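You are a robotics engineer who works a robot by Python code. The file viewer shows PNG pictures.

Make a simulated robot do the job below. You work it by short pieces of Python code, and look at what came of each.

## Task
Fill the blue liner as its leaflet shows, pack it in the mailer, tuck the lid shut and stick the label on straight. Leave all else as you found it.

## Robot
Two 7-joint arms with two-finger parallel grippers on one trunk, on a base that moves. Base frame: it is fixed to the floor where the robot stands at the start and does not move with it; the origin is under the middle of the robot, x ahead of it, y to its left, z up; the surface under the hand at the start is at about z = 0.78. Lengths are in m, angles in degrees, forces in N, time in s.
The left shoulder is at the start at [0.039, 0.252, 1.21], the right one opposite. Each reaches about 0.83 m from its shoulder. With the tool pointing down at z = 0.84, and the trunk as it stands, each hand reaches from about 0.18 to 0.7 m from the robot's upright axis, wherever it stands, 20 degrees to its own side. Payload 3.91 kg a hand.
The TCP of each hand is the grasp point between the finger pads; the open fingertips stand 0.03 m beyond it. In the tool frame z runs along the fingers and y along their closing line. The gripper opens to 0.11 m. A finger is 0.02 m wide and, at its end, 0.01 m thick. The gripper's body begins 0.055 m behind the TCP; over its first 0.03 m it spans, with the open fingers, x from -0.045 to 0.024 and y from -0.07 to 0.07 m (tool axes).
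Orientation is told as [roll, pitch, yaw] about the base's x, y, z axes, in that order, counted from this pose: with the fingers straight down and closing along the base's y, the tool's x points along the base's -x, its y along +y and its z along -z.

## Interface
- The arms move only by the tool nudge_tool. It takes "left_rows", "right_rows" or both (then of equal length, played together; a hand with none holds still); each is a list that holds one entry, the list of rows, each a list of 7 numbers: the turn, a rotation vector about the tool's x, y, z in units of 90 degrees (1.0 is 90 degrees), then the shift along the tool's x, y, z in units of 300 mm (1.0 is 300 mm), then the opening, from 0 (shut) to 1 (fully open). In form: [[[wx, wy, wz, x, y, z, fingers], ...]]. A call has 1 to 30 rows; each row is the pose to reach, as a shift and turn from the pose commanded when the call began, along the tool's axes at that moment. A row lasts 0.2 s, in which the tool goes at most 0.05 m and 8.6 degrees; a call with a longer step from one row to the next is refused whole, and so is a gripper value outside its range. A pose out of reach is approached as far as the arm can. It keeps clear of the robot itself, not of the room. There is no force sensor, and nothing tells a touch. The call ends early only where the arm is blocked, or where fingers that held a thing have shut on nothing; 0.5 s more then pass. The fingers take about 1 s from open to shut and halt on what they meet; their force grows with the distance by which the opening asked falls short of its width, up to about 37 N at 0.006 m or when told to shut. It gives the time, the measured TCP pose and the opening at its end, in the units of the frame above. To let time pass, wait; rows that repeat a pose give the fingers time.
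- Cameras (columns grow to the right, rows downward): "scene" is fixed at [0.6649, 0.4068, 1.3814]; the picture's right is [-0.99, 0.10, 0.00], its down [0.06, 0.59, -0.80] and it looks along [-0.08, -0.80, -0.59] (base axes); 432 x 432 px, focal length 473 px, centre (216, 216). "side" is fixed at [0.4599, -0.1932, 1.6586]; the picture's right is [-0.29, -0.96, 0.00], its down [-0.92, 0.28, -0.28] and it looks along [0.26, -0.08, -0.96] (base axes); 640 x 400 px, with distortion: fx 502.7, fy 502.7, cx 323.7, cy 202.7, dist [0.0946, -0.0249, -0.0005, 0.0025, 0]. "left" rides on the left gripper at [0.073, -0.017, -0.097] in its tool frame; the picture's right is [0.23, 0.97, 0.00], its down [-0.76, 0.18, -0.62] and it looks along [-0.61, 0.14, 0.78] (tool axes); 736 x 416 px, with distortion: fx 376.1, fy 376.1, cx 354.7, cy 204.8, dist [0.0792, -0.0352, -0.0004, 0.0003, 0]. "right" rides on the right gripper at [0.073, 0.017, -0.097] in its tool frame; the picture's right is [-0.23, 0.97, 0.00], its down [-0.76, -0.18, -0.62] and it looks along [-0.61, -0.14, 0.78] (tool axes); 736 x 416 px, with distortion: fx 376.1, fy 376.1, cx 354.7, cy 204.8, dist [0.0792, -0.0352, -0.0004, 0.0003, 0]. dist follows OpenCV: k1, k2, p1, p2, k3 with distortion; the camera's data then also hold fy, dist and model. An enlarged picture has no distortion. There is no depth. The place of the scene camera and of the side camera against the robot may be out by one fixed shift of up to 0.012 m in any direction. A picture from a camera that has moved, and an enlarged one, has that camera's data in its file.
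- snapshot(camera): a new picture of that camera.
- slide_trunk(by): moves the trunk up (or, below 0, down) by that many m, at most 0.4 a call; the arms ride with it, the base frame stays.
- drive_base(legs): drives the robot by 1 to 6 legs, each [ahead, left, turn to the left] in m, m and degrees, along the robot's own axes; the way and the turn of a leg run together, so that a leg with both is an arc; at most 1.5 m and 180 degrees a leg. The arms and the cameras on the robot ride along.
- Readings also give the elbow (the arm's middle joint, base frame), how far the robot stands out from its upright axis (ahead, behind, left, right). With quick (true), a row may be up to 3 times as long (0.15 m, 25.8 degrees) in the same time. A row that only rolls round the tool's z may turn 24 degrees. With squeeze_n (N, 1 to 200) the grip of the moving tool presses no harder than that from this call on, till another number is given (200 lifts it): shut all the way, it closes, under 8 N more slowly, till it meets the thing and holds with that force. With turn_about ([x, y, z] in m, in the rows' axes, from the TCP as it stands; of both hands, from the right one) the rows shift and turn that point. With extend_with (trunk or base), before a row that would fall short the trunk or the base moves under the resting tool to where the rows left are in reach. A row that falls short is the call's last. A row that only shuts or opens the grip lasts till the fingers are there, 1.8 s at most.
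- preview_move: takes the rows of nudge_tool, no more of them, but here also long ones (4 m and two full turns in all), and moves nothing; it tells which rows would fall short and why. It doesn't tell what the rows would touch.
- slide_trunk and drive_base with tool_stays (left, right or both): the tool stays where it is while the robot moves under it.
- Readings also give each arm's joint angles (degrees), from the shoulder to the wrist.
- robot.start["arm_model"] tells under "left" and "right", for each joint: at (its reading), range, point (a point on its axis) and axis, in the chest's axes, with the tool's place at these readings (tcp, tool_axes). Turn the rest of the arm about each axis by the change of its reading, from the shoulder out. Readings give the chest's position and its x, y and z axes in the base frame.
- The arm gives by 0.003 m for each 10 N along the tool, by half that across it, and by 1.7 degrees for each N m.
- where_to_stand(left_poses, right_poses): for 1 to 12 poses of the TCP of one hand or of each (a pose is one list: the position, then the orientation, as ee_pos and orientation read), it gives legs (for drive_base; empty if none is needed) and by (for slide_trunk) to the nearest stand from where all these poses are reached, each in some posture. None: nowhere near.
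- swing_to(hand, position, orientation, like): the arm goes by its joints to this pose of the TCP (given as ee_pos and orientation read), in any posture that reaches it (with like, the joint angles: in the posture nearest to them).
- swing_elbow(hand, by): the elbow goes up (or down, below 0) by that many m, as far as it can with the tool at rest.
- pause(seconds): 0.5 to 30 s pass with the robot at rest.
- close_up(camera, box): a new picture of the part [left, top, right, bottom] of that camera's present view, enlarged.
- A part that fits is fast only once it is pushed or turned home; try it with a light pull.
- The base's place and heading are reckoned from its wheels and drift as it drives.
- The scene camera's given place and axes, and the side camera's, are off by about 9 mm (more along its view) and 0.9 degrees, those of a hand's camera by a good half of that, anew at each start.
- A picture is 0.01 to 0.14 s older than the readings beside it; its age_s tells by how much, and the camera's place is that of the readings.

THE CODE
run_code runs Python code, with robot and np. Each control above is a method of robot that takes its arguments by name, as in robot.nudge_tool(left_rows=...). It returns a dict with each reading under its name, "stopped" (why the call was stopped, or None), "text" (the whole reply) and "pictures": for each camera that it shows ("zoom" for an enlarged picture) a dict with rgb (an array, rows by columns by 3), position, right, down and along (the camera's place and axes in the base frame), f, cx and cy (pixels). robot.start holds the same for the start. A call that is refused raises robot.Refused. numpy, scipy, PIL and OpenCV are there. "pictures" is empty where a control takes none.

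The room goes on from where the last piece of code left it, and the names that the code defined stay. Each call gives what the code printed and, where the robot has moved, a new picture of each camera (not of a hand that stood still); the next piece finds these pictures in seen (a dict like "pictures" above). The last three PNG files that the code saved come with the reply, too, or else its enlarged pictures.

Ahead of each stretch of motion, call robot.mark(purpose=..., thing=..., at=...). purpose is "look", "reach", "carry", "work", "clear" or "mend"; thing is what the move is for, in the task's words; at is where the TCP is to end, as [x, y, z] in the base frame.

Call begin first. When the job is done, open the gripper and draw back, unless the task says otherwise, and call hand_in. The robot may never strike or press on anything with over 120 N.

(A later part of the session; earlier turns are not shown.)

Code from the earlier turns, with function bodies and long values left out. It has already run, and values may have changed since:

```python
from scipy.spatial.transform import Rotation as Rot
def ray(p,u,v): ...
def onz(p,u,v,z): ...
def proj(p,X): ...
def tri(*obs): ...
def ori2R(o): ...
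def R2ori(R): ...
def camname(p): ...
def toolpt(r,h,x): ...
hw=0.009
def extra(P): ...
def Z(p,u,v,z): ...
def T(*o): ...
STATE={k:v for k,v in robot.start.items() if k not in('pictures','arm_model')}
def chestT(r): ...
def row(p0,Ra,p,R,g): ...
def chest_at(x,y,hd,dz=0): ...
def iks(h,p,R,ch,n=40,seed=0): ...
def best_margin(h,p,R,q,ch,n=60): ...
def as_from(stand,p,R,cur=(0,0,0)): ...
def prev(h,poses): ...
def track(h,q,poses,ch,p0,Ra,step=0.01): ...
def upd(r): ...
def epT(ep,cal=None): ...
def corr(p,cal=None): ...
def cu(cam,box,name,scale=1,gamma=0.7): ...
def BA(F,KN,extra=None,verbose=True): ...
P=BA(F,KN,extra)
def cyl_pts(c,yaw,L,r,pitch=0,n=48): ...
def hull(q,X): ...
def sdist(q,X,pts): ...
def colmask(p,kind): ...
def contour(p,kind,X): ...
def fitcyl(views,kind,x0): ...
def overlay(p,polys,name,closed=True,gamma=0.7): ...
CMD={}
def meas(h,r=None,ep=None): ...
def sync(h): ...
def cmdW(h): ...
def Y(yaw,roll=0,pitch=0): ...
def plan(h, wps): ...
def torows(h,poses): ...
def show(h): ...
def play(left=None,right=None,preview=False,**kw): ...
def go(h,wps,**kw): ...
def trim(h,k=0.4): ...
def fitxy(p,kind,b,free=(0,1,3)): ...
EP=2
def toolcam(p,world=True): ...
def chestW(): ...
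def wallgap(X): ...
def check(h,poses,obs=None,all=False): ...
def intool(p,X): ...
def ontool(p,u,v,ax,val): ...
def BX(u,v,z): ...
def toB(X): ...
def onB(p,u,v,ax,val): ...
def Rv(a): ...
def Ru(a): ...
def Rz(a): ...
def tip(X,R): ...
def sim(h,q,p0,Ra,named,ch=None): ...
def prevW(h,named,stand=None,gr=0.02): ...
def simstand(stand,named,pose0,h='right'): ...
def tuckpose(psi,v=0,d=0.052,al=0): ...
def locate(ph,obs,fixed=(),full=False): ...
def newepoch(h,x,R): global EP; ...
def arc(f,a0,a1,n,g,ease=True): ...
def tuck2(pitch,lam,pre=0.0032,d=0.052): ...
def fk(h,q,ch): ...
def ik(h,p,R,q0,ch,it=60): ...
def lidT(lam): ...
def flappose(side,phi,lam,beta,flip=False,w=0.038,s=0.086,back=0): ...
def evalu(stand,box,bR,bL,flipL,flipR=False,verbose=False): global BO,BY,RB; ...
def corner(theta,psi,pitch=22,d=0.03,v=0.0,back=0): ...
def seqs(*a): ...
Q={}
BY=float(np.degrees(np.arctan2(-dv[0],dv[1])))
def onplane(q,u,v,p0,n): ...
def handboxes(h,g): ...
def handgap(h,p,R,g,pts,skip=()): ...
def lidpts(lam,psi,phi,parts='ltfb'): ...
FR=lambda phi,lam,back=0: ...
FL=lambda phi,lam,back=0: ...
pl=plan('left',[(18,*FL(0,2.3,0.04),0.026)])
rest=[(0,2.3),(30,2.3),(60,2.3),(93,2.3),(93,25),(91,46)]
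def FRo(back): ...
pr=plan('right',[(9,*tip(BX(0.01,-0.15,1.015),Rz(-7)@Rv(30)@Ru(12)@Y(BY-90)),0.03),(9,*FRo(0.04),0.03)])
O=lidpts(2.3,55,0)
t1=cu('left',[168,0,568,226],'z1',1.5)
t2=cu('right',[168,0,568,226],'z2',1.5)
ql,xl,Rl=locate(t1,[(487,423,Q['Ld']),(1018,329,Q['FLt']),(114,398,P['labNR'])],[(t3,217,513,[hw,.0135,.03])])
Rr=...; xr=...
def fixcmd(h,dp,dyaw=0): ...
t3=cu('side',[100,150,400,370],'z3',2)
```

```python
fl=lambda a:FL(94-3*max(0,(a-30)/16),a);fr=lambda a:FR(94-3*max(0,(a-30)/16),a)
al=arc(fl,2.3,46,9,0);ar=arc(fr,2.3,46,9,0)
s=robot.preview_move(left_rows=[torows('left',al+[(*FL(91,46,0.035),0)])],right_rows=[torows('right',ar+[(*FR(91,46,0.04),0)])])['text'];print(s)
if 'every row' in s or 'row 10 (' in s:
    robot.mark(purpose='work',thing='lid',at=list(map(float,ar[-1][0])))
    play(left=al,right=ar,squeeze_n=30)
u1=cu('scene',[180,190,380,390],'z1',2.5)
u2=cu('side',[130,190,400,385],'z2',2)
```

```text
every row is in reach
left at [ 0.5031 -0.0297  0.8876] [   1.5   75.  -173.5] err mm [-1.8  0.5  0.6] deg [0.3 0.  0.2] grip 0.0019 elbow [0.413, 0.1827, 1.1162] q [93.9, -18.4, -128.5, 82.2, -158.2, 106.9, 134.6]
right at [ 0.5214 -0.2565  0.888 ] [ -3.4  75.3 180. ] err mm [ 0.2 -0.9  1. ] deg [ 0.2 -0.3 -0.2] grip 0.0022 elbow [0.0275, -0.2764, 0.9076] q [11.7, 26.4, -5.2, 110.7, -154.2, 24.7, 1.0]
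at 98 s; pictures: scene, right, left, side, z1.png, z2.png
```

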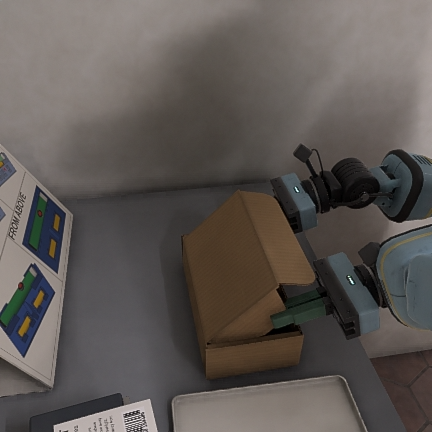

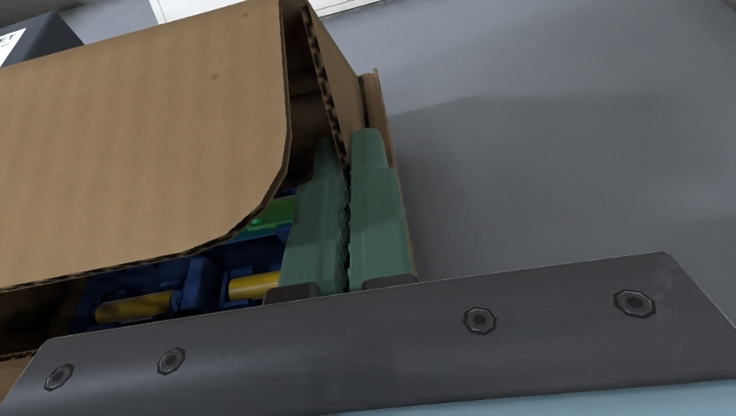

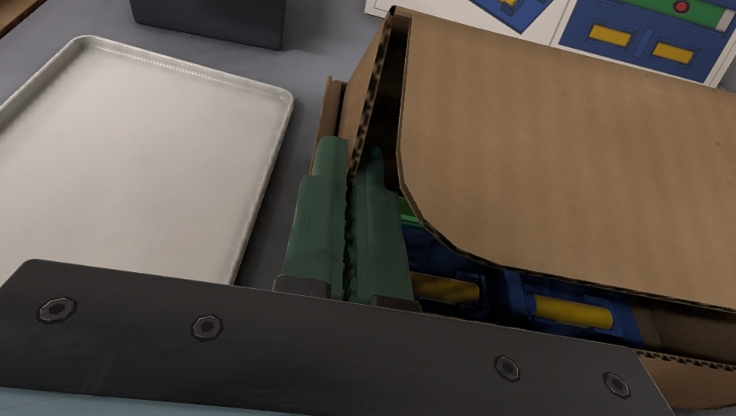

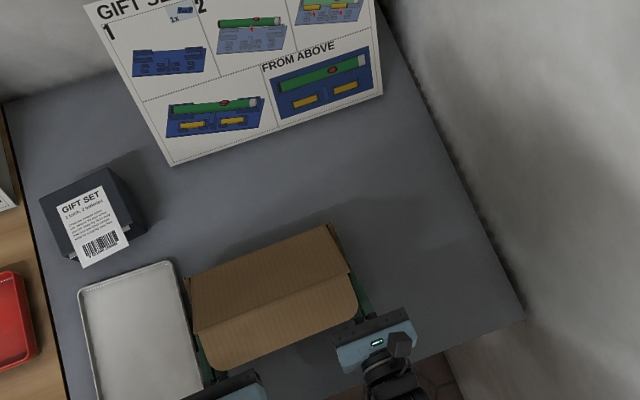

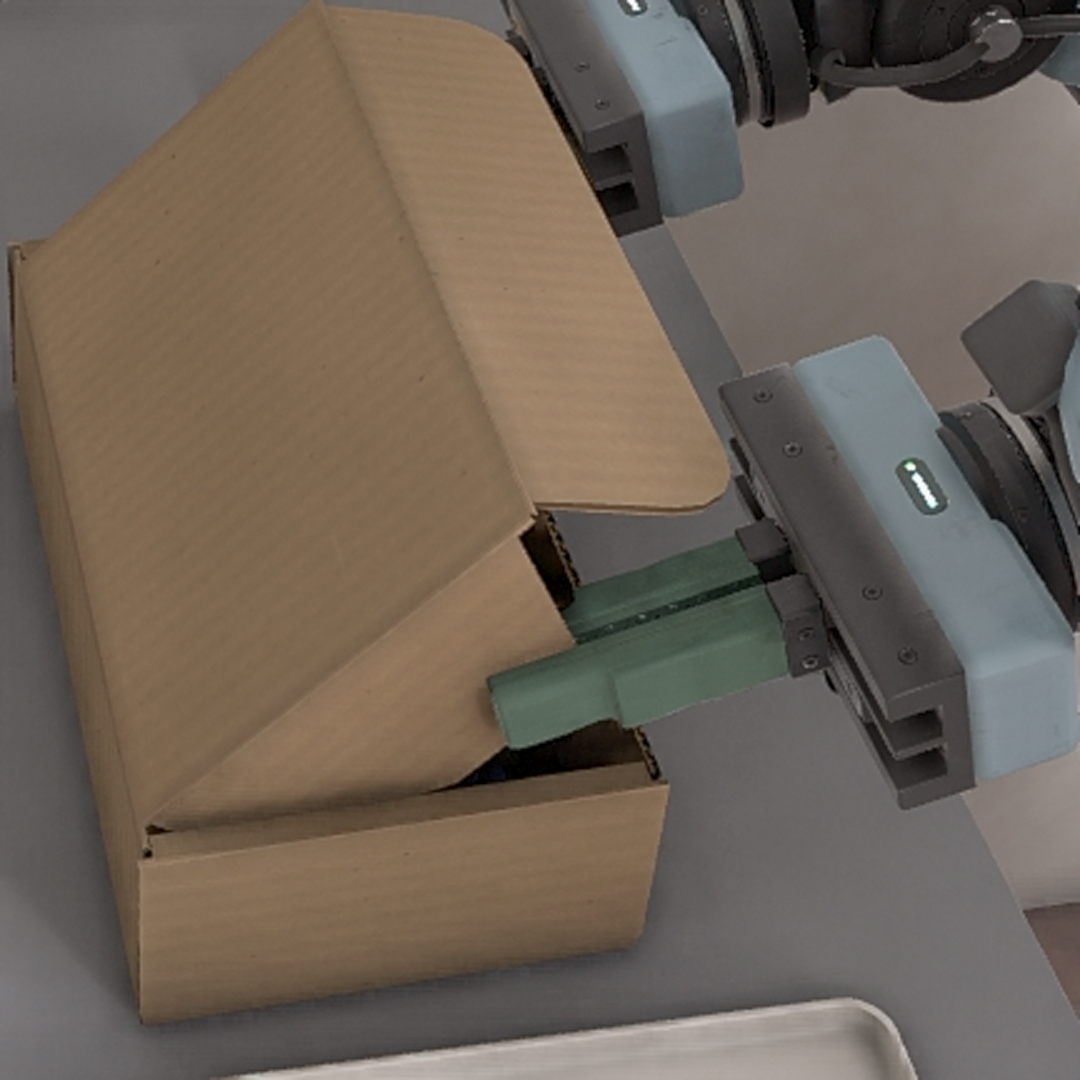

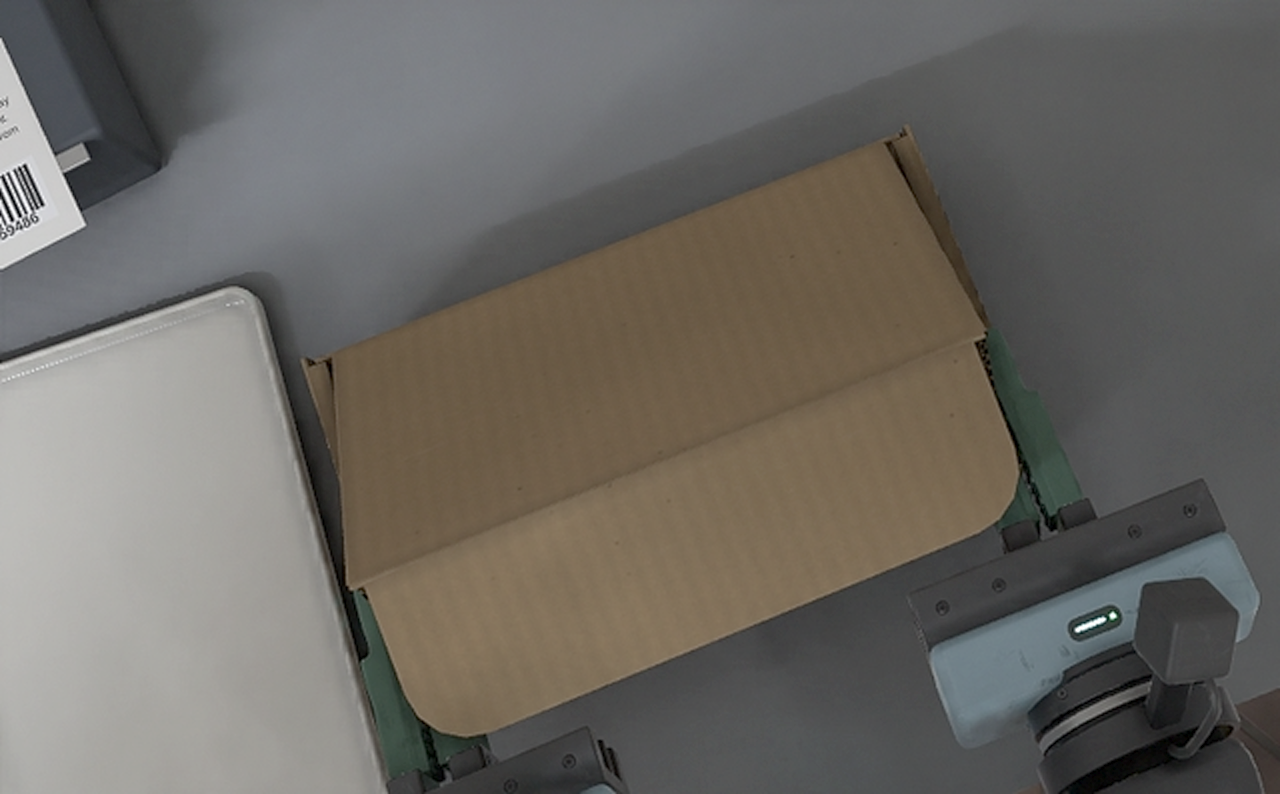

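```python
print('crease',toB(T((u1,536,510),(u2,364,584))[0]),toB(T((u1,325,6),(u2,974,340))[0]),'BL',toB(T((u1,139,861),(u2,302,359))[0]),'BR',toB(T((u1,9,245),(u2,908,126))[0]),'tip',toB(T((u1,729,470),(u2,474,738))[0]))
def armpts(h):
    _,_,pts,_=fk(h,STATE[h+'_joint angles'],chestW());return pts
def boxpts(h,p,R,g):
    o=[]
    for n,c,e in handboxes(h,g): o+=[np.array(c)+np.array(e)*[a,b,d] for a in(-1,0,1) for b in(-1,0,1) for d in(-1,0,1)]
    return p+np.array(o)@R.T
VR=0.01
c0=corner(44,66,8,v=VR);p1_,R1=FR(91,46,0.036)
pr=plan('right',[(1,None,None,0.014),(3,p1_,None,0.014),(4,*tip(BX(-0.072,-0.15,0.915),Rz(12)@Rv(-10)@R1),0.018),(7,*tip(BX(-0.06,-0.095,0.98),Rv(33)@Y(BY-90-38)),0.03),(7,corner(44,66,8,v=VR,back=0.025)[0],c0[1],c0[2]),(4,*c0)])
O=lidpts(46,55,90);OL=boxpts('left',*cmdW('left'),.003)
print([handgap('right',*x,O)[0] for x in pr]);print(min(handgap('right',*x,OL) for x in pr))
rw=np.array(torows('right',pr));print('maxstep',max(np.degrees(np.linalg.norm(Rot.from_matrix(a[1]@b[1].T).as_rotvec())) for a,b in zip(pr,pr[1:])))
fut=[('c0',c0[:2]),('c1',corner(32,106,20,v=VR)[:2]),('c2',corner(20,108,22,v=VR)[:2]),('shut',tip(BX(-0.05,VR,.847),Y(BY-90)))]
sim('right',STATE['right_joint angles'],*cmdW('right'),[('a',x[:2]) for x in pr[3::4]]+fut)
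play(right=pr+[(*x,0.03) for n,x in fut],preview=True)
for roll in(90,-90):
    Rs_=Ru(-55)@Y(BY+roll);print(roll)
    Rlab=Rz(-15)@Y(roll,0)
    Rlab=Rz(-15)@Rot.from_euler('y',-90,degrees=True).as_matrix()@Y(roll)
    sq=[('out',FL(91,46,0.035)),('via',tip(BX(-0.03,0.17,0.91),Rz(-25)@Rv(-20)@FL(91,46)[1])),('stop',tip(BX(0.085,0.04,.825),Rs_)),('up',tip([0.63,0.06,0.9],Rs_)),('lpre',tip([0.66,0.11,0.86],Rlab)),('label',tip([0.705,0.10,0.853],Rlab)),('lift',tip([0.62,0.08,0.92],Rz(-20)@Rlab)),('stick',tip(BX(0,0.045,0.875),Ru(12)@Rz(BY-90-11.3)@Rlab))]
    sim('left',STATE['left_joint angles'],*cmdW('left'),sq)
    for m,q,e in iks('left',*sq[5][1],chestW(),40)[:6]: print('  ',round(m),q.round(),e.round(2))
```

```text
crease [-0.0302  0.1099  0.9398] [-0.0292 -0.11    0.9431] BL [0.0695 0.126  0.85  ] BR [ 0.0699 -0.1262  0.8497] tip [-0.0886  0.0931  0.9271]
[0.006, 0.006, 0.006, 0.012, 0.016, 0.018, 0.024, 0.023, 0.018, 0.015, 0.015, 0.019, 0.026, 0.032, 0.035, 0.034, 0.033, 0.031, 0.029, 0.027, 0.024, 0.02, 0.015, 0.007, -0.001, -0.003]
(0.049, 'tip')
maxstep 9.651118054713626
       a 0.0 [   5   28   -2  117 -154   26    2] elb [-0.   -0.28  0.92] wr [ 0.3  -0.27  0.95] wall 0.209
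       a 0.0 [   8   57   -6  117 -126   25    0] elb [ 0.01 -0.41  1.02] wr [ 0.31 -0.35  1.01] wall 0.081
       a 0.0 [  33   63  -20  124 -126   58   -6] elb [ 0.08 -0.43  1.07] wr [ 0.35 -0.31  1.11] wall 0.049
       a 0.0 [  59   52  -38  123 -127   89  -22] elb [ 0.18 -0.41  1.06] wr [ 0.4  -0.23  1.17] wall 0.068
       a 0.0 [  74   37  -51  110 -120  105  -42] elb [ 0.27 -0.35  1.07] wr [ 0.47 -0.15  1.18] wall 0.119
       a 0.0 [  75   33  -54  105 -120  105  -47] elb [ 0.28 -0.34  1.06] wr [ 0.49 -0.13  1.16] wall 0.135
      c0 0.0 [  74   33  -55  105 -121  104  -47] elb [ 0.28 -0.34  1.06] wr [ 0.49 -0.13  1.15] wall 0.135
      c1 0.0 [  66   38  -57  112 -133   91  -45] elb [ 0.24 -0.35  1.04] wr [ 0.45 -0.14  1.1 ] wall 0.12
      c2 0.0 [  63   39  -58  112 -137   87  -45] elb [ 0.23 -0.35  1.03] wr [ 0.44 -0.14  1.08] wall 0.119
    shut 0.0 [  69   31  -59   95 -123   99  -51] elb [ 0.27 -0.32  1.03] wr [ 0.51 -0.13  1.07] wall 0.15
every row is in reach
90
     out 0.0 [  94  -20 -128   86 -157  112  136] elb [0.41 0.18 1.12] wr [ 0.29 -0.05  0.95] wall 0.448
     via 0.0 [ 112    5 -127  118 -158   83  127] elb [0.48 0.31 1.21] wr [0.35 0.09 1.04] wall 0.582
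    stop 0.0 [ 75   2 -71  44 -76  39 -64] elb [0.42 0.3  1.04] wr [0.63 0.09 0.95] wall 0.562
      up 0.0 [ 76  34 -72  83 -78  41 -49] elb [0.42 0.48 1.06] wr [0.62 0.24 1.03] wall 0.716
    lpre 0.0 [  17  -17   -5   88 -161   -1 -126] elb [0.15 0.26 0.89] wr [0.45 0.17 0.86] wall 0.653
   label 0.0 [  26  -16   -4   77 -160   -4 -125] elb [0.2  0.26 0.9 ] wr [0.49 0.16 0.85] wall 0.64
    lift 0.0 [  17   -1  -17  104 -151   15 -119] elb [0.17 0.35 0.88] wr [0.44 0.21 0.92] wall 0.693
   stick 0.0 [  91   -5 -138   32 -143  -67  -32] elb [0.44 0.26 1.09] wr [0.64 0.11 0.92] wall 0.58
   41 [ 57.  21. -79.  77. 123.  56.  21.] [0.37 0.42 0.97]
   41 [ 49.  18. -64.  77. 115.  47.  16.] [0.33 0.41 0.94]
   41 [ 48.  18. -64.  77. 115.  47.  15.] [0.33 0.41 0.94]
   21 [  68.   21.  -96.   77.  -48.  -64. -151.] [0.4  0.41 1.  ]
   13 [ 27. -10. -13.  77.  73.  10.  10.] [0.22 0.29 0.89]
   13 [ 27. -10. -12.  77.  70.   9.  12.] [0.21 0.28 0.89]
-90
     out 0.0 [  94  -20 -128   86 -157  112  136] elb [0.41 0.18 1.12] wr [ 0.29 -0.05  0.95] wall 0.448
     via 0.0 [ 112    5 -127  118 -158   83  127] elb [0.48 0.31 1.21] wr [0.35 0.09 1.04] wall 0.582
    stop 0.0 [ 75   3 -73  44 -74  38 116] elb [0.43 0.3  1.04] wr [0.63 0.09 0.95] wall 0.562
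      up 0.0 [ 77  34 -74  83 -76  40 131] elb [0.43 0.48 1.07] wr [0.62 0.24 1.03] wall 0.716
    lpre 0.214 [  91   31  -96   97 -161   56  169] elb [0.45 0.46 1.12] wr [0.54 0.17 1.04] wall 0.652
   label 0.204 [  91   25  -97   83 -161   47  169] elb [0.46 0.43 1.12] wr [0.59 0.16 1.02] wall 0.636
    lift 0.182 [  96   39  -97  110 -161   42  169] elb [0.45 0.5  1.15] wr [0.51 0.21 1.09] wall 0.688
   stick 0.0 [  88   -2 -122   32 -161  -65  153] elb [0.44 0.27 1.08] wr [0.64 0.11 0.92] wall 0.58
   44 [ 62.  21. -86.  77. -53. -60.  25.] [0.39 0.42 0.98]
   44 [ 67.  21. -94.  77. -49. -64.  28.] [0.4  0.41 1.  ]
   39 [ 44.  16. -56.  77. -69. -43.  13.] [0.32 0.4  0.92]
   36 [ 41.  13. -50.  77. -72. -39.  11.] [0.3  0.39 0.91]
   30 [ 35.   7. -37.  77. -80. -29.   6.] [0.27 0.36 0.9 ]
   23 [  71.   21. -100.   77.  134.   66. -149.] [0.41 0.41 1.01]
at 98 s; pictures: scene, side
```

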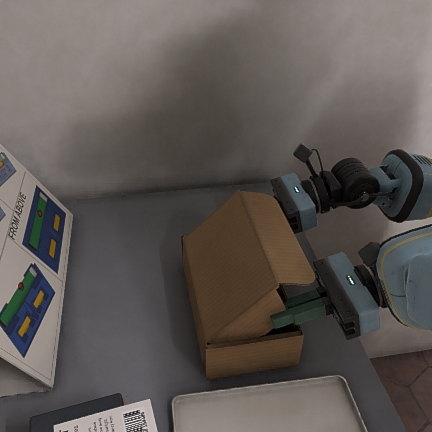

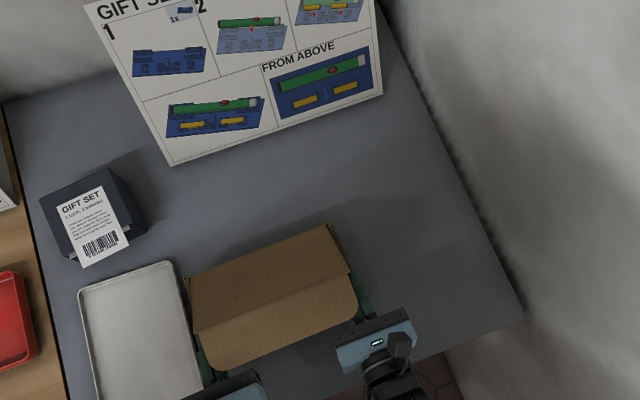

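```python
LL=0.134
c0=corner(43.3,66,8,v=VR)
pr=plan('right',[(1,None,None,0.014),(3,p1_,None,0.014),(4,*tip(BX(-0.074,-0.15,0.915),Rz(14)@Rv(-11)@R1),0.018),(8,*tip(BX(-0.062,-0.095,0.98),Rv(33)@Y(BY-90-38)),0.03),(8,corner(43.3,66,8,v=VR,back=0.022)[0],c0[1],c0[2]),(3,*c0)])
print(max(np.degrees(np.linalg.norm(Rot.from_matrix(a[1]@b[1].T).as_rotvec())) for a,b in zip(pr,pr[1:])),c0[2])
robot.mark(purpose='reach',thing='lid',at=list(map(float,c0[0])))
play(right=pr)
u1=cu('scene',[180,180,390,390],'z1',2.5)
```

```text
8.182955464691373 0.03625724792191159
right at [ 0.5186 -0.1331  0.9657] [  8.5   0.1 -85.8] err mm [-1.  -0.7  2.8] deg [ 0.1 -0.5  0. ] grip 0.0365 elbow [0.2747, -0.353, 1.0848] q [79.7, 36.5, -63.2, 105.3, -116.1, 98.1, -44.3]
at 104 s; pictures: scene, right, side, z1.png
```

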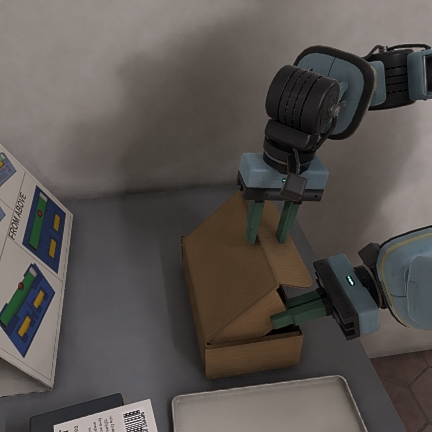

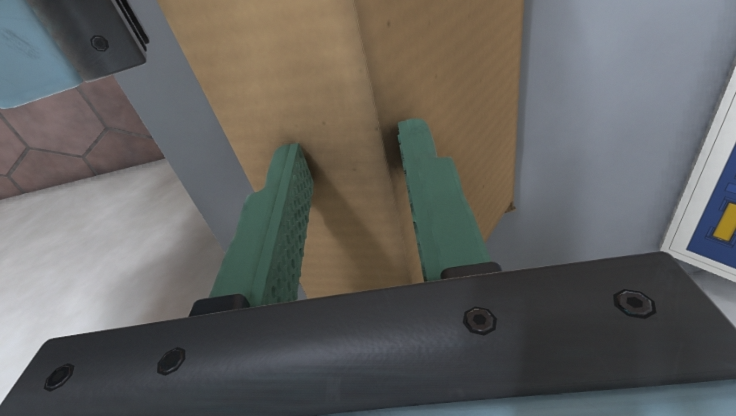

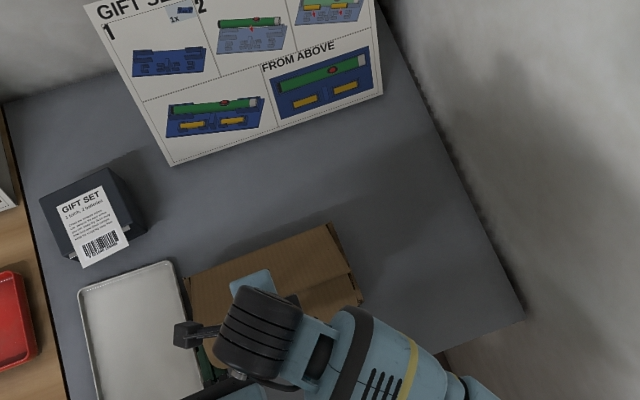

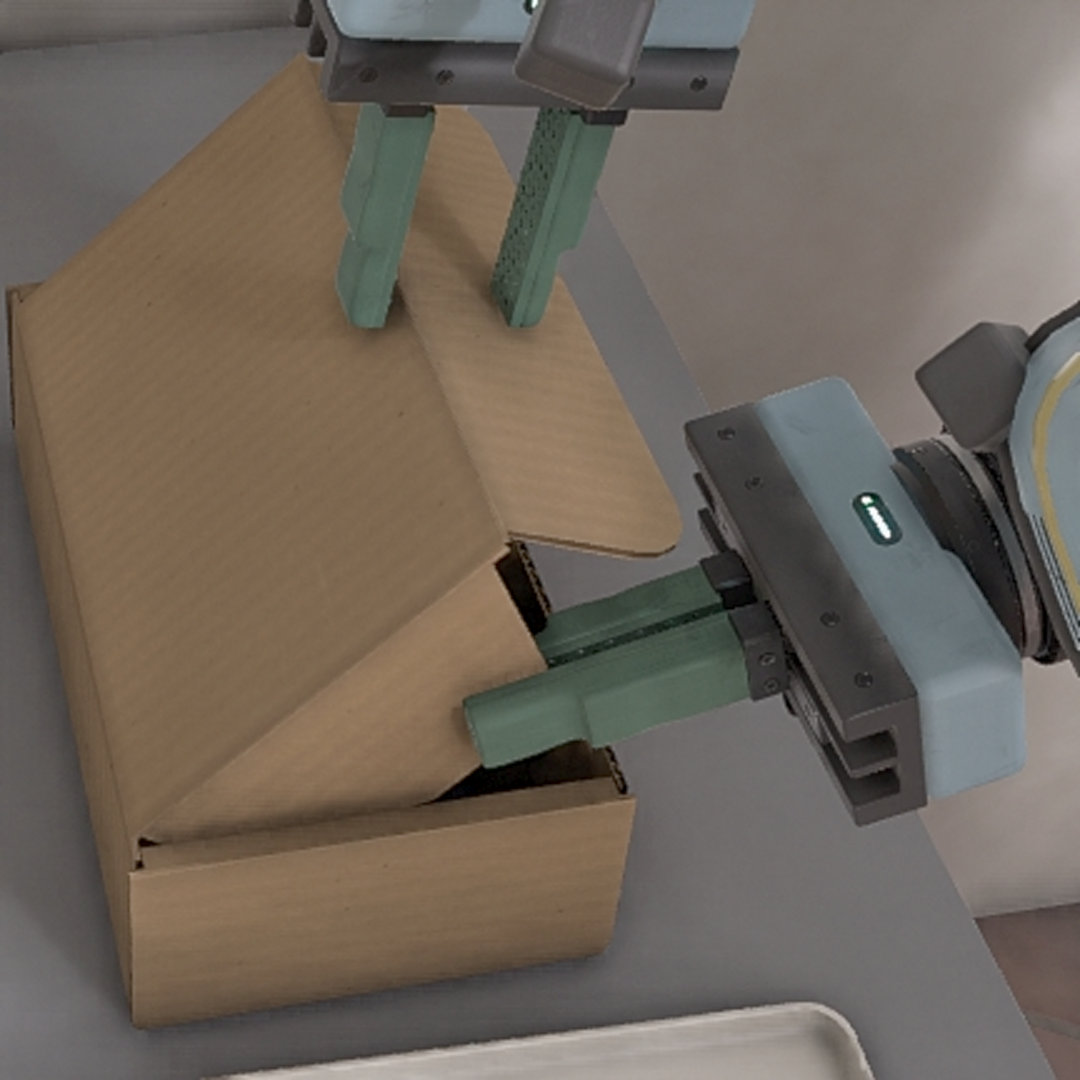

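```python
Rs_=Ru(-38)@Y(BY+180);st_=tip(BX(0.0808,0.04,0.832),Rs_);pL,RL_=FL(91,46,0.034)
pl=plan('left',[(1,None,None,0.012),(3,pL,None,0.012),(4,*tip(BX(-0.06,0.165,0.89),Rz(-12)@Rv(-12)@RL_),0.008),(7,*tip(BX(0.065,0.15,0.89),Ru(-33)@Rv(18)@Y(BY+180)),0.0),(6,*tip(BX(0.088,0.05,0.855),Rs_),0.0),(3,*st_,0.0)])
O=lidpts(46.5,63,90);OR=boxpts('right',*cmdW('right'),.036)
gaps=[handgap('left',*x,O) for x in pl];print(gaps);g2_=min(handgap('left',*x,OR) for x in pl);print(g2_)
ms=max(np.degrees(np.linalg.norm(Rot.from_matrix(a[1]@b[1].T).as_rotvec())) for a,b in zip(pl,pl[1:]));print(ms)
s=robot.preview_move(left_rows=[torows('left',pl)])['text'];print(s)
if 'every row' in s and ms<8.6 and min(g[0] for g in gaps[3:-3])>0.004 and g2_[0]>0.02:
    robot.mark(purpose='reach',thing='mailer',at=list(map(float,st_[0])))
    play(left=pl,squeeze_n=20)
    u1=cu('scene',[150,180,360,390],'z1',2.5);u2=cu('side',[130,190,400,385],'z2',2)
```

```text
[(0.005, 'fing'), (0.005, 'tip'), (0.005, 'tip'), (0.009, 'tip'), (0.011, 'tip'), (0.017, 'tip'), (0.032, 'tip'), (0.04, 'tip'), (0.039, 'tip'), (0.038, 'tip'), (0.036, 'tip'), (0.033, 'tip'), (0.03, 'tip'), (0.031, 'tip'), (0.034, 'tip'), (0.032, 'tip'), (0.026, 'tip'), (0.018, 'tip'), (0.015, 'tip'), (0.011, 'tip'), (0.009, 'tip'), (0.007, 'tip'), (0.003, 'fing'), (0.001, 'fing')]
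(0.048, 'body')
9.772116865782227
every row is in reach
at 104 s; pictures: scene, side
```

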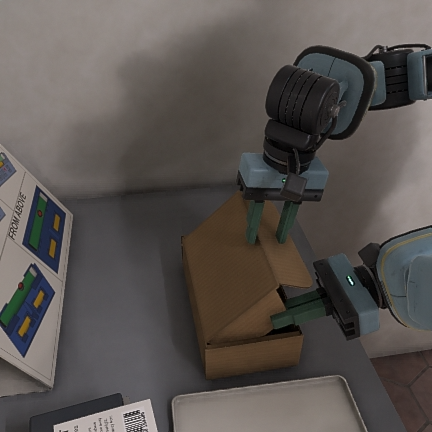

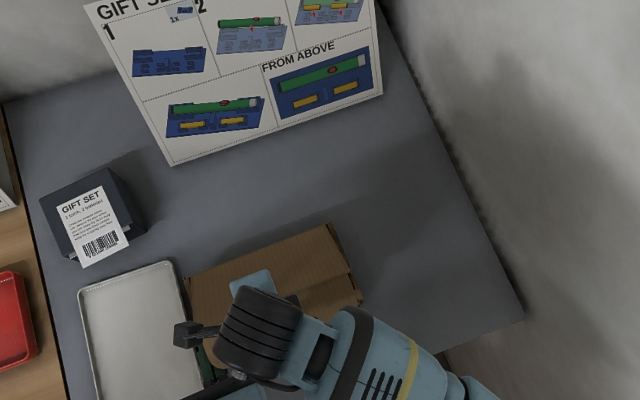

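```python
pl=plan('left',[(1,None,None,0.013),(3,pL,None,0.013),(4,*tip(BX(-0.06,0.165,0.89),Rz(-12)@Rv(-12)@RL_),None),(9,*tip(BX(0.065,0.15,0.89),Ru(-33)@Rv(18)@Y(BY+180)),None),(6,*tip(BX(0.09,0.05,0.862),Rs_),None)])
robot.mark(purpose='reach',thing='mailer',at=list(map(float,st_[0])))
play(left=pl)
u1=cu('scene',[150,180,360,390],'z1',2.5);u2=cu('side',[130,190,400,385],'z2',2)
u3=cu('left',[0,0,736,416],'z3',1.5)
```

```text
left at [ 0.6483 -0.0618  0.8864] [  37.7    0.2 -176. ] err mm [0.2 2.7 0.8] deg [ 0.3 -0.2 -0.2] grip 0.013 elbow [0.4589, 0.283, 1.1238] q [93.6, 1.8, -98.0, 48.4, -70.9, 42.4, 48.8]
at 110 s; pictures: scene, left, side, z1.png, z2.png, z3.png
```

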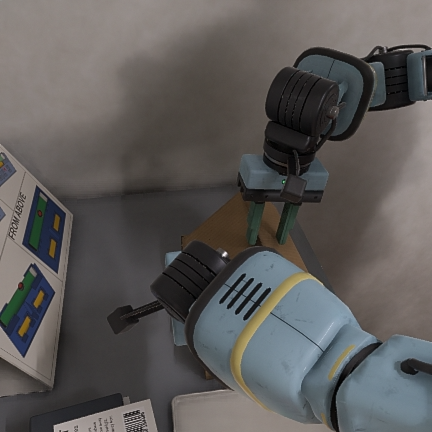

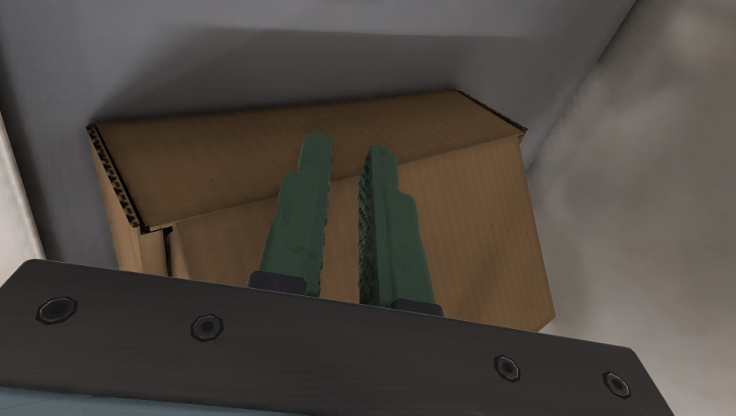

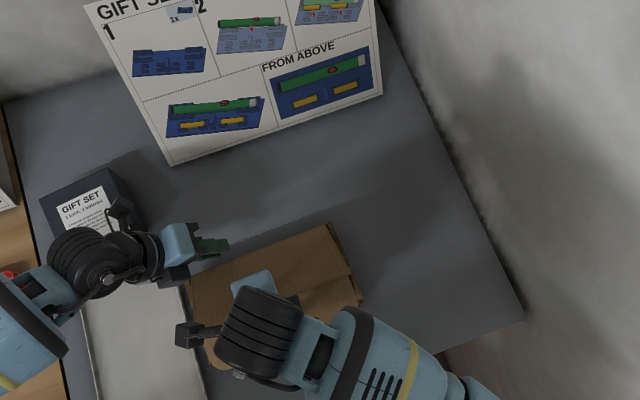

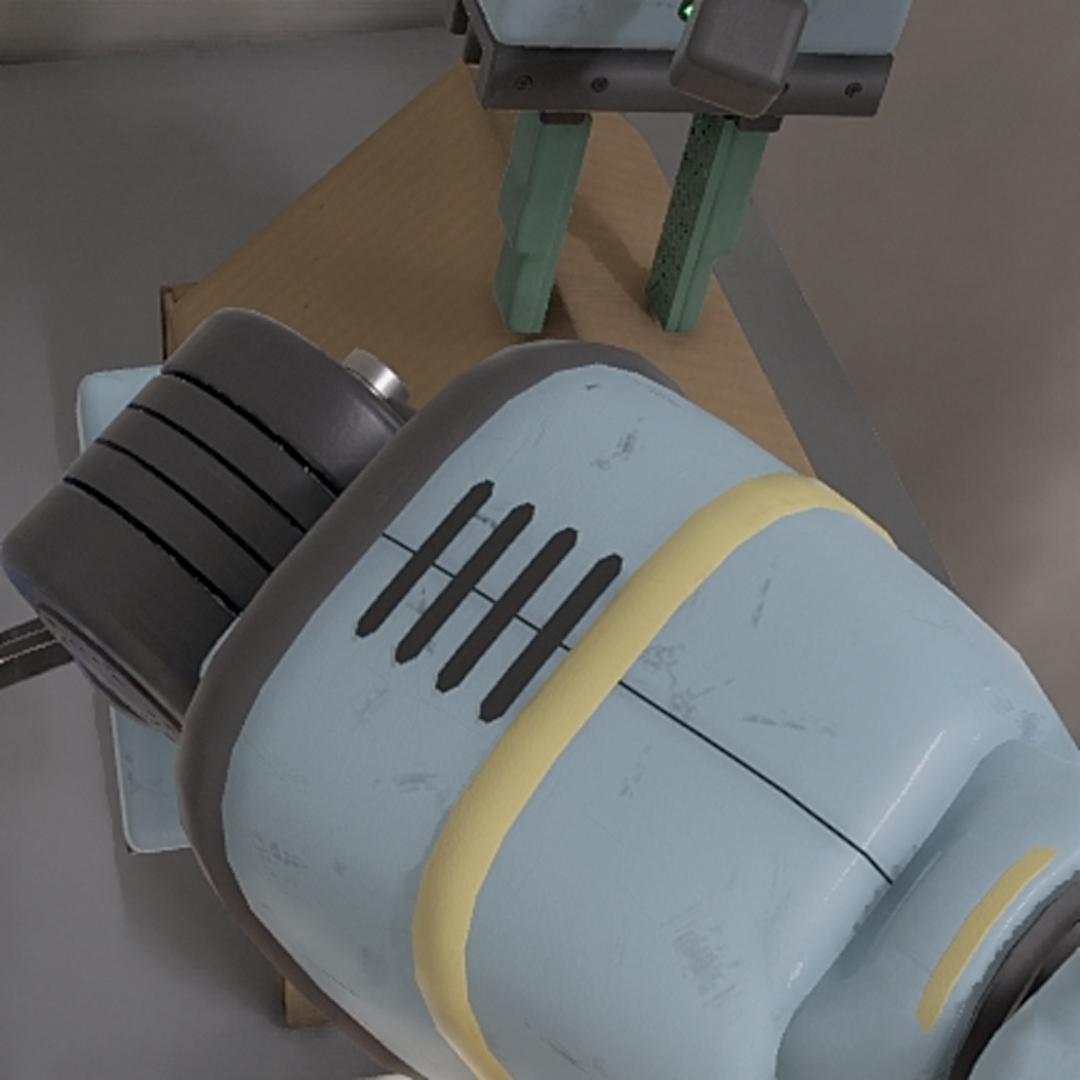

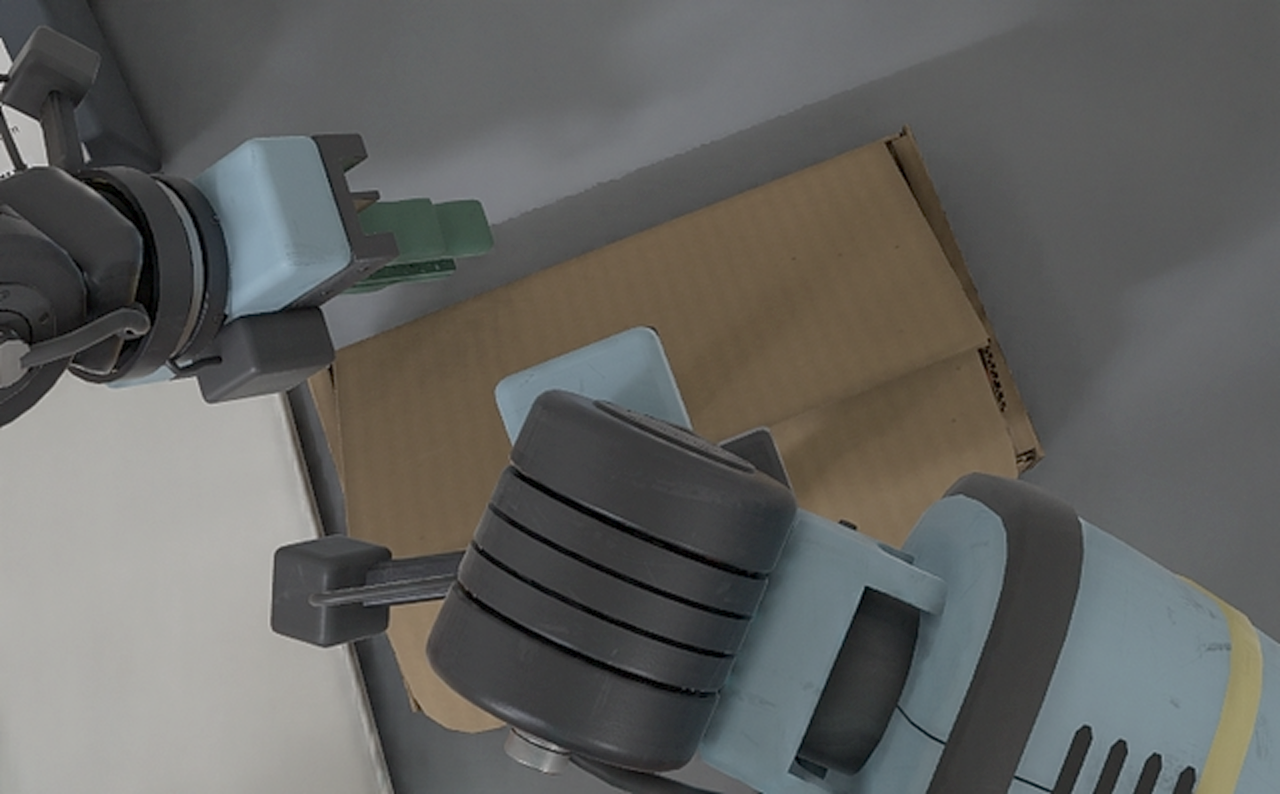

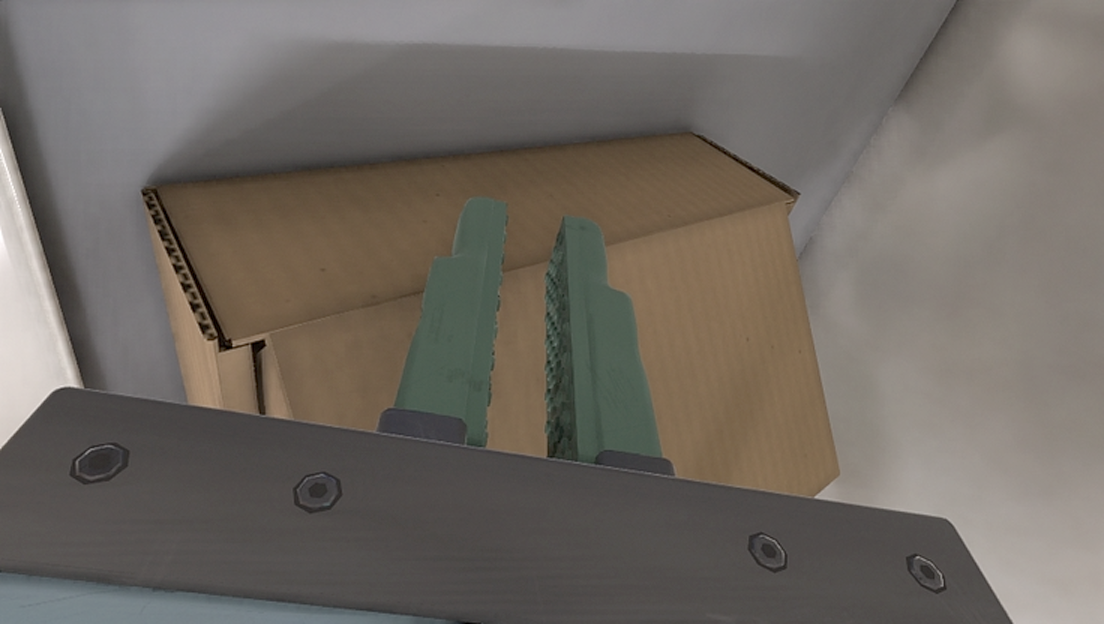

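```python
go('left',[(3,*tip(BX(0.083,0.04,0.833),Rs_),None),(1,*st_,None)])
fixcmd('right',[0,0,0.0012])
robot.mark(purpose='work',thing='lid',at=list(map(float,corner(19,107,24,v=VR)[0])))
ps=[]
for s in(.06,.17,.32,.5,.68,.83,.94,1):
    ps.append(corner(43.3-12.3*s**1.3,66+41*s,8+14*s,v=VR))
print([round(x[2],4) for x in ps])
play(right=ps)
v1=cu('right',[0,0,736,416],'z1',2);v2=cu('side',[170,200,400,385],'z2',2);v3=cu('scene',[200,170,340,310],'z3',2)
```

```text
left at [ 0.6401 -0.0739  0.8566] [  37.7    0.3 -176. ] err mm [0.6 1.2 1. ] deg [ 0.3 -0.3 -0.2] grip 0.013 elbow [0.4479, 0.269, 1.1064] q [90.3, -1.4, -98.1, 43.9, -71.2, 40.8, 46.5]
[np.float64(0.0367), np.float64(0.0375), np.float64(0.0384), np.float64(0.0391), np.float64(0.0393), np.float64(0.0391), np.float64(0.0387), np.float64(0.0384)]
right at [ 0.5131 -0.1328  0.9253] [ 22.1  -0.2 -85.8] err mm [-1.4 -0.1  1. ] deg [-0.2 -0.1  0. ] grip 0.0381 elbow [0.2355, -0.3711, 1.0629] q [71.9, 41.9, -65.3, 114.2, -131.3, 85.1, -40.5]
at 113 s; pictures: scene, right, left, side, z1.png, z2.png, z3.png
```

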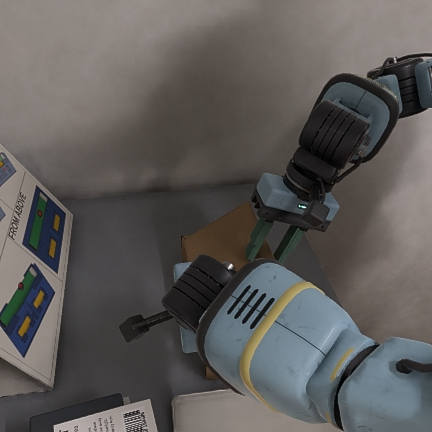

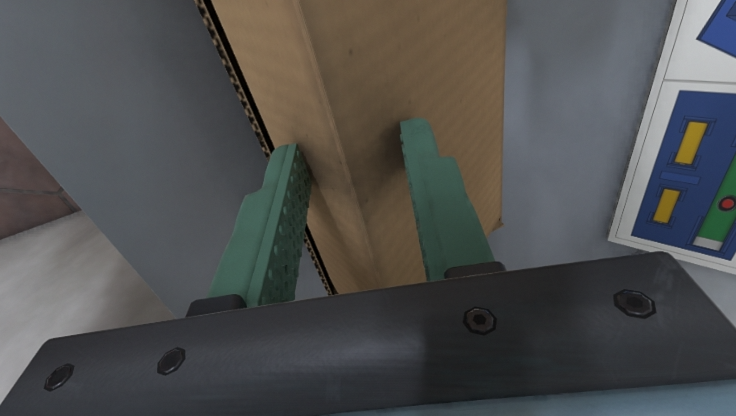

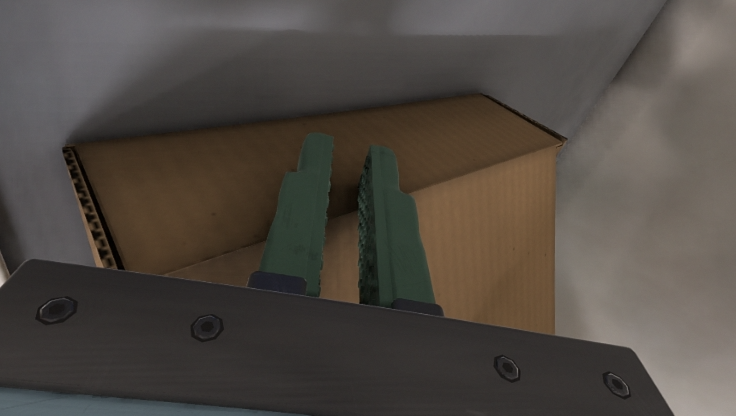

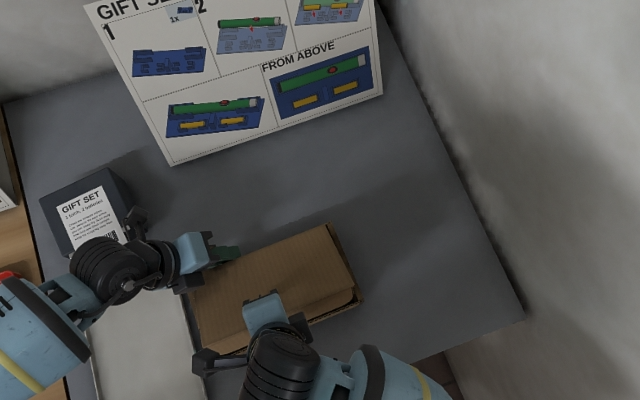

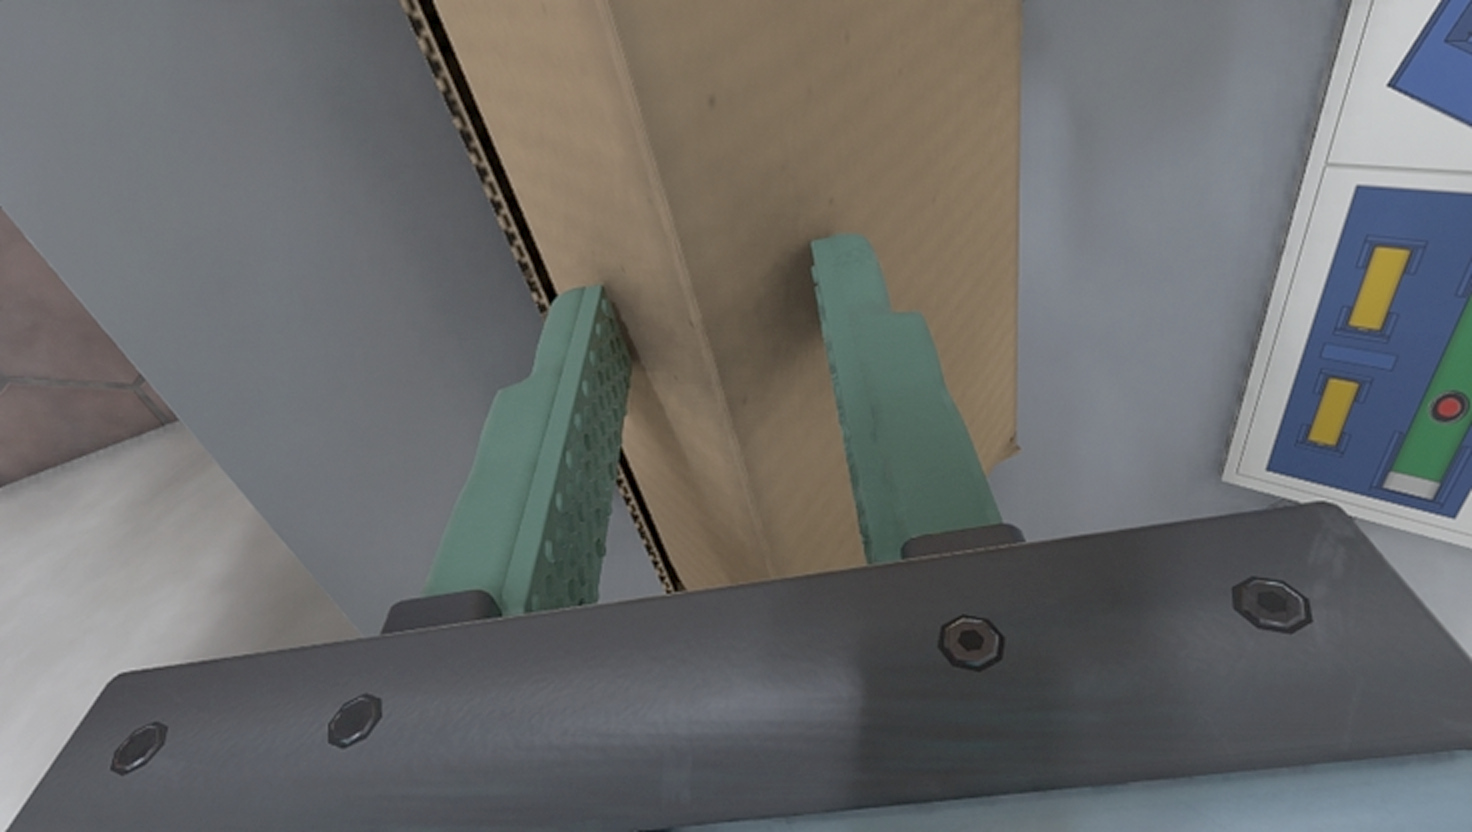

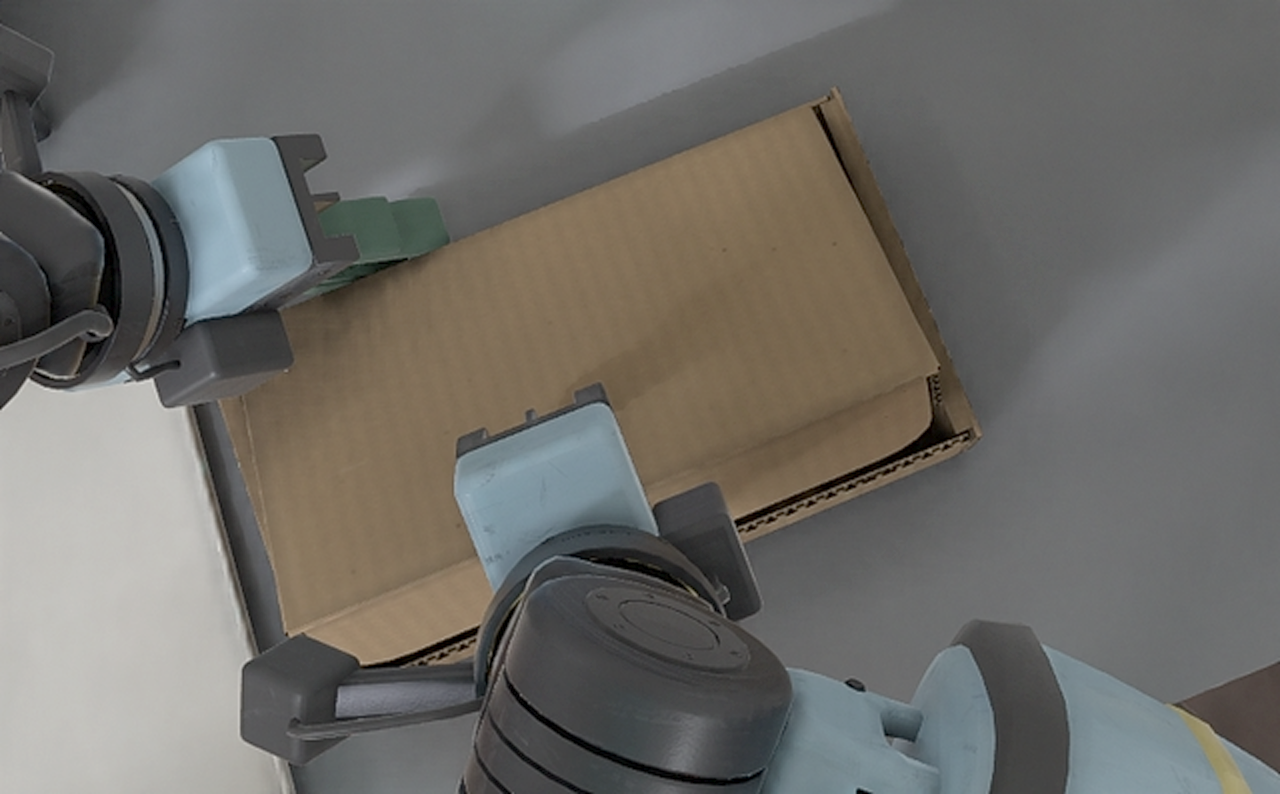

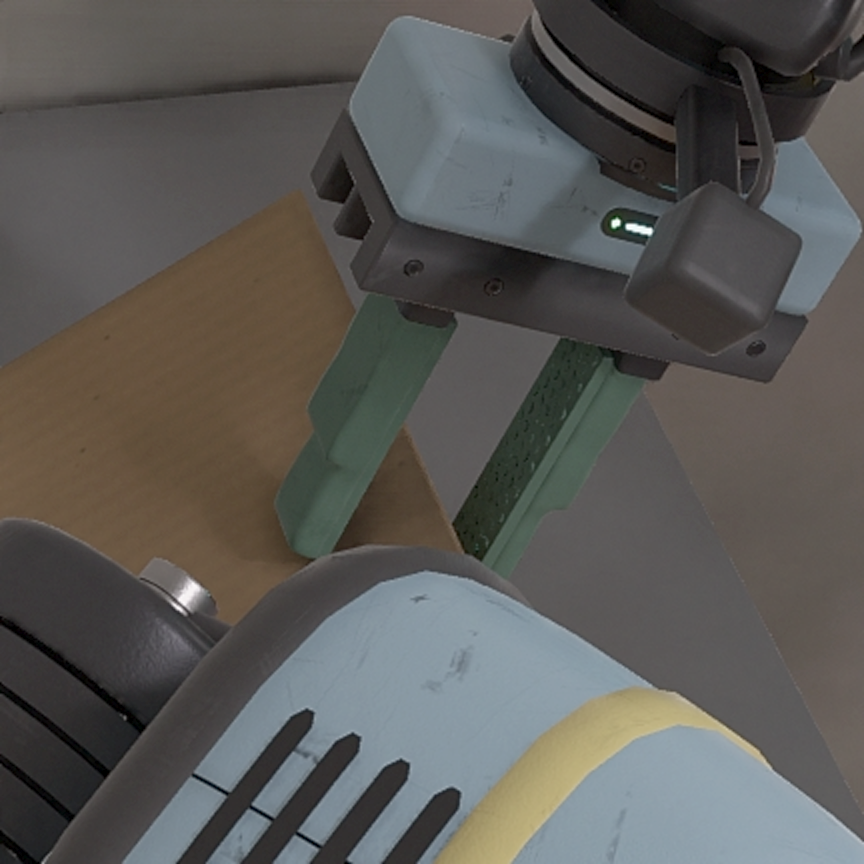

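```python
ps=[corner(th,ps_,22,v=VR) for th,ps_ in((29.5,108),(26.5,108.5),(22.5,108),(19,106.5),(17,105))]
play(right=ps)
v1=cu('right',[0,0,736,416],'z1',2);v2=cu('side',[170,200,400,385],'z2',2)
```

```text
right at [ 0.5108 -0.1325  0.8962] [ 22.6  -0.4 -86. ] err mm [-1.6  0.4  0.9] deg [-0.4 -0.6 -0.2] grip 0.0479 elbow [0.2329, -0.3696, 1.051] q [69.3, 41.8, -66.9, 112.8, -134.8, 81.9, -40.3]
at 114 s; pictures: scene, right, side, z1.png, z2.png
```

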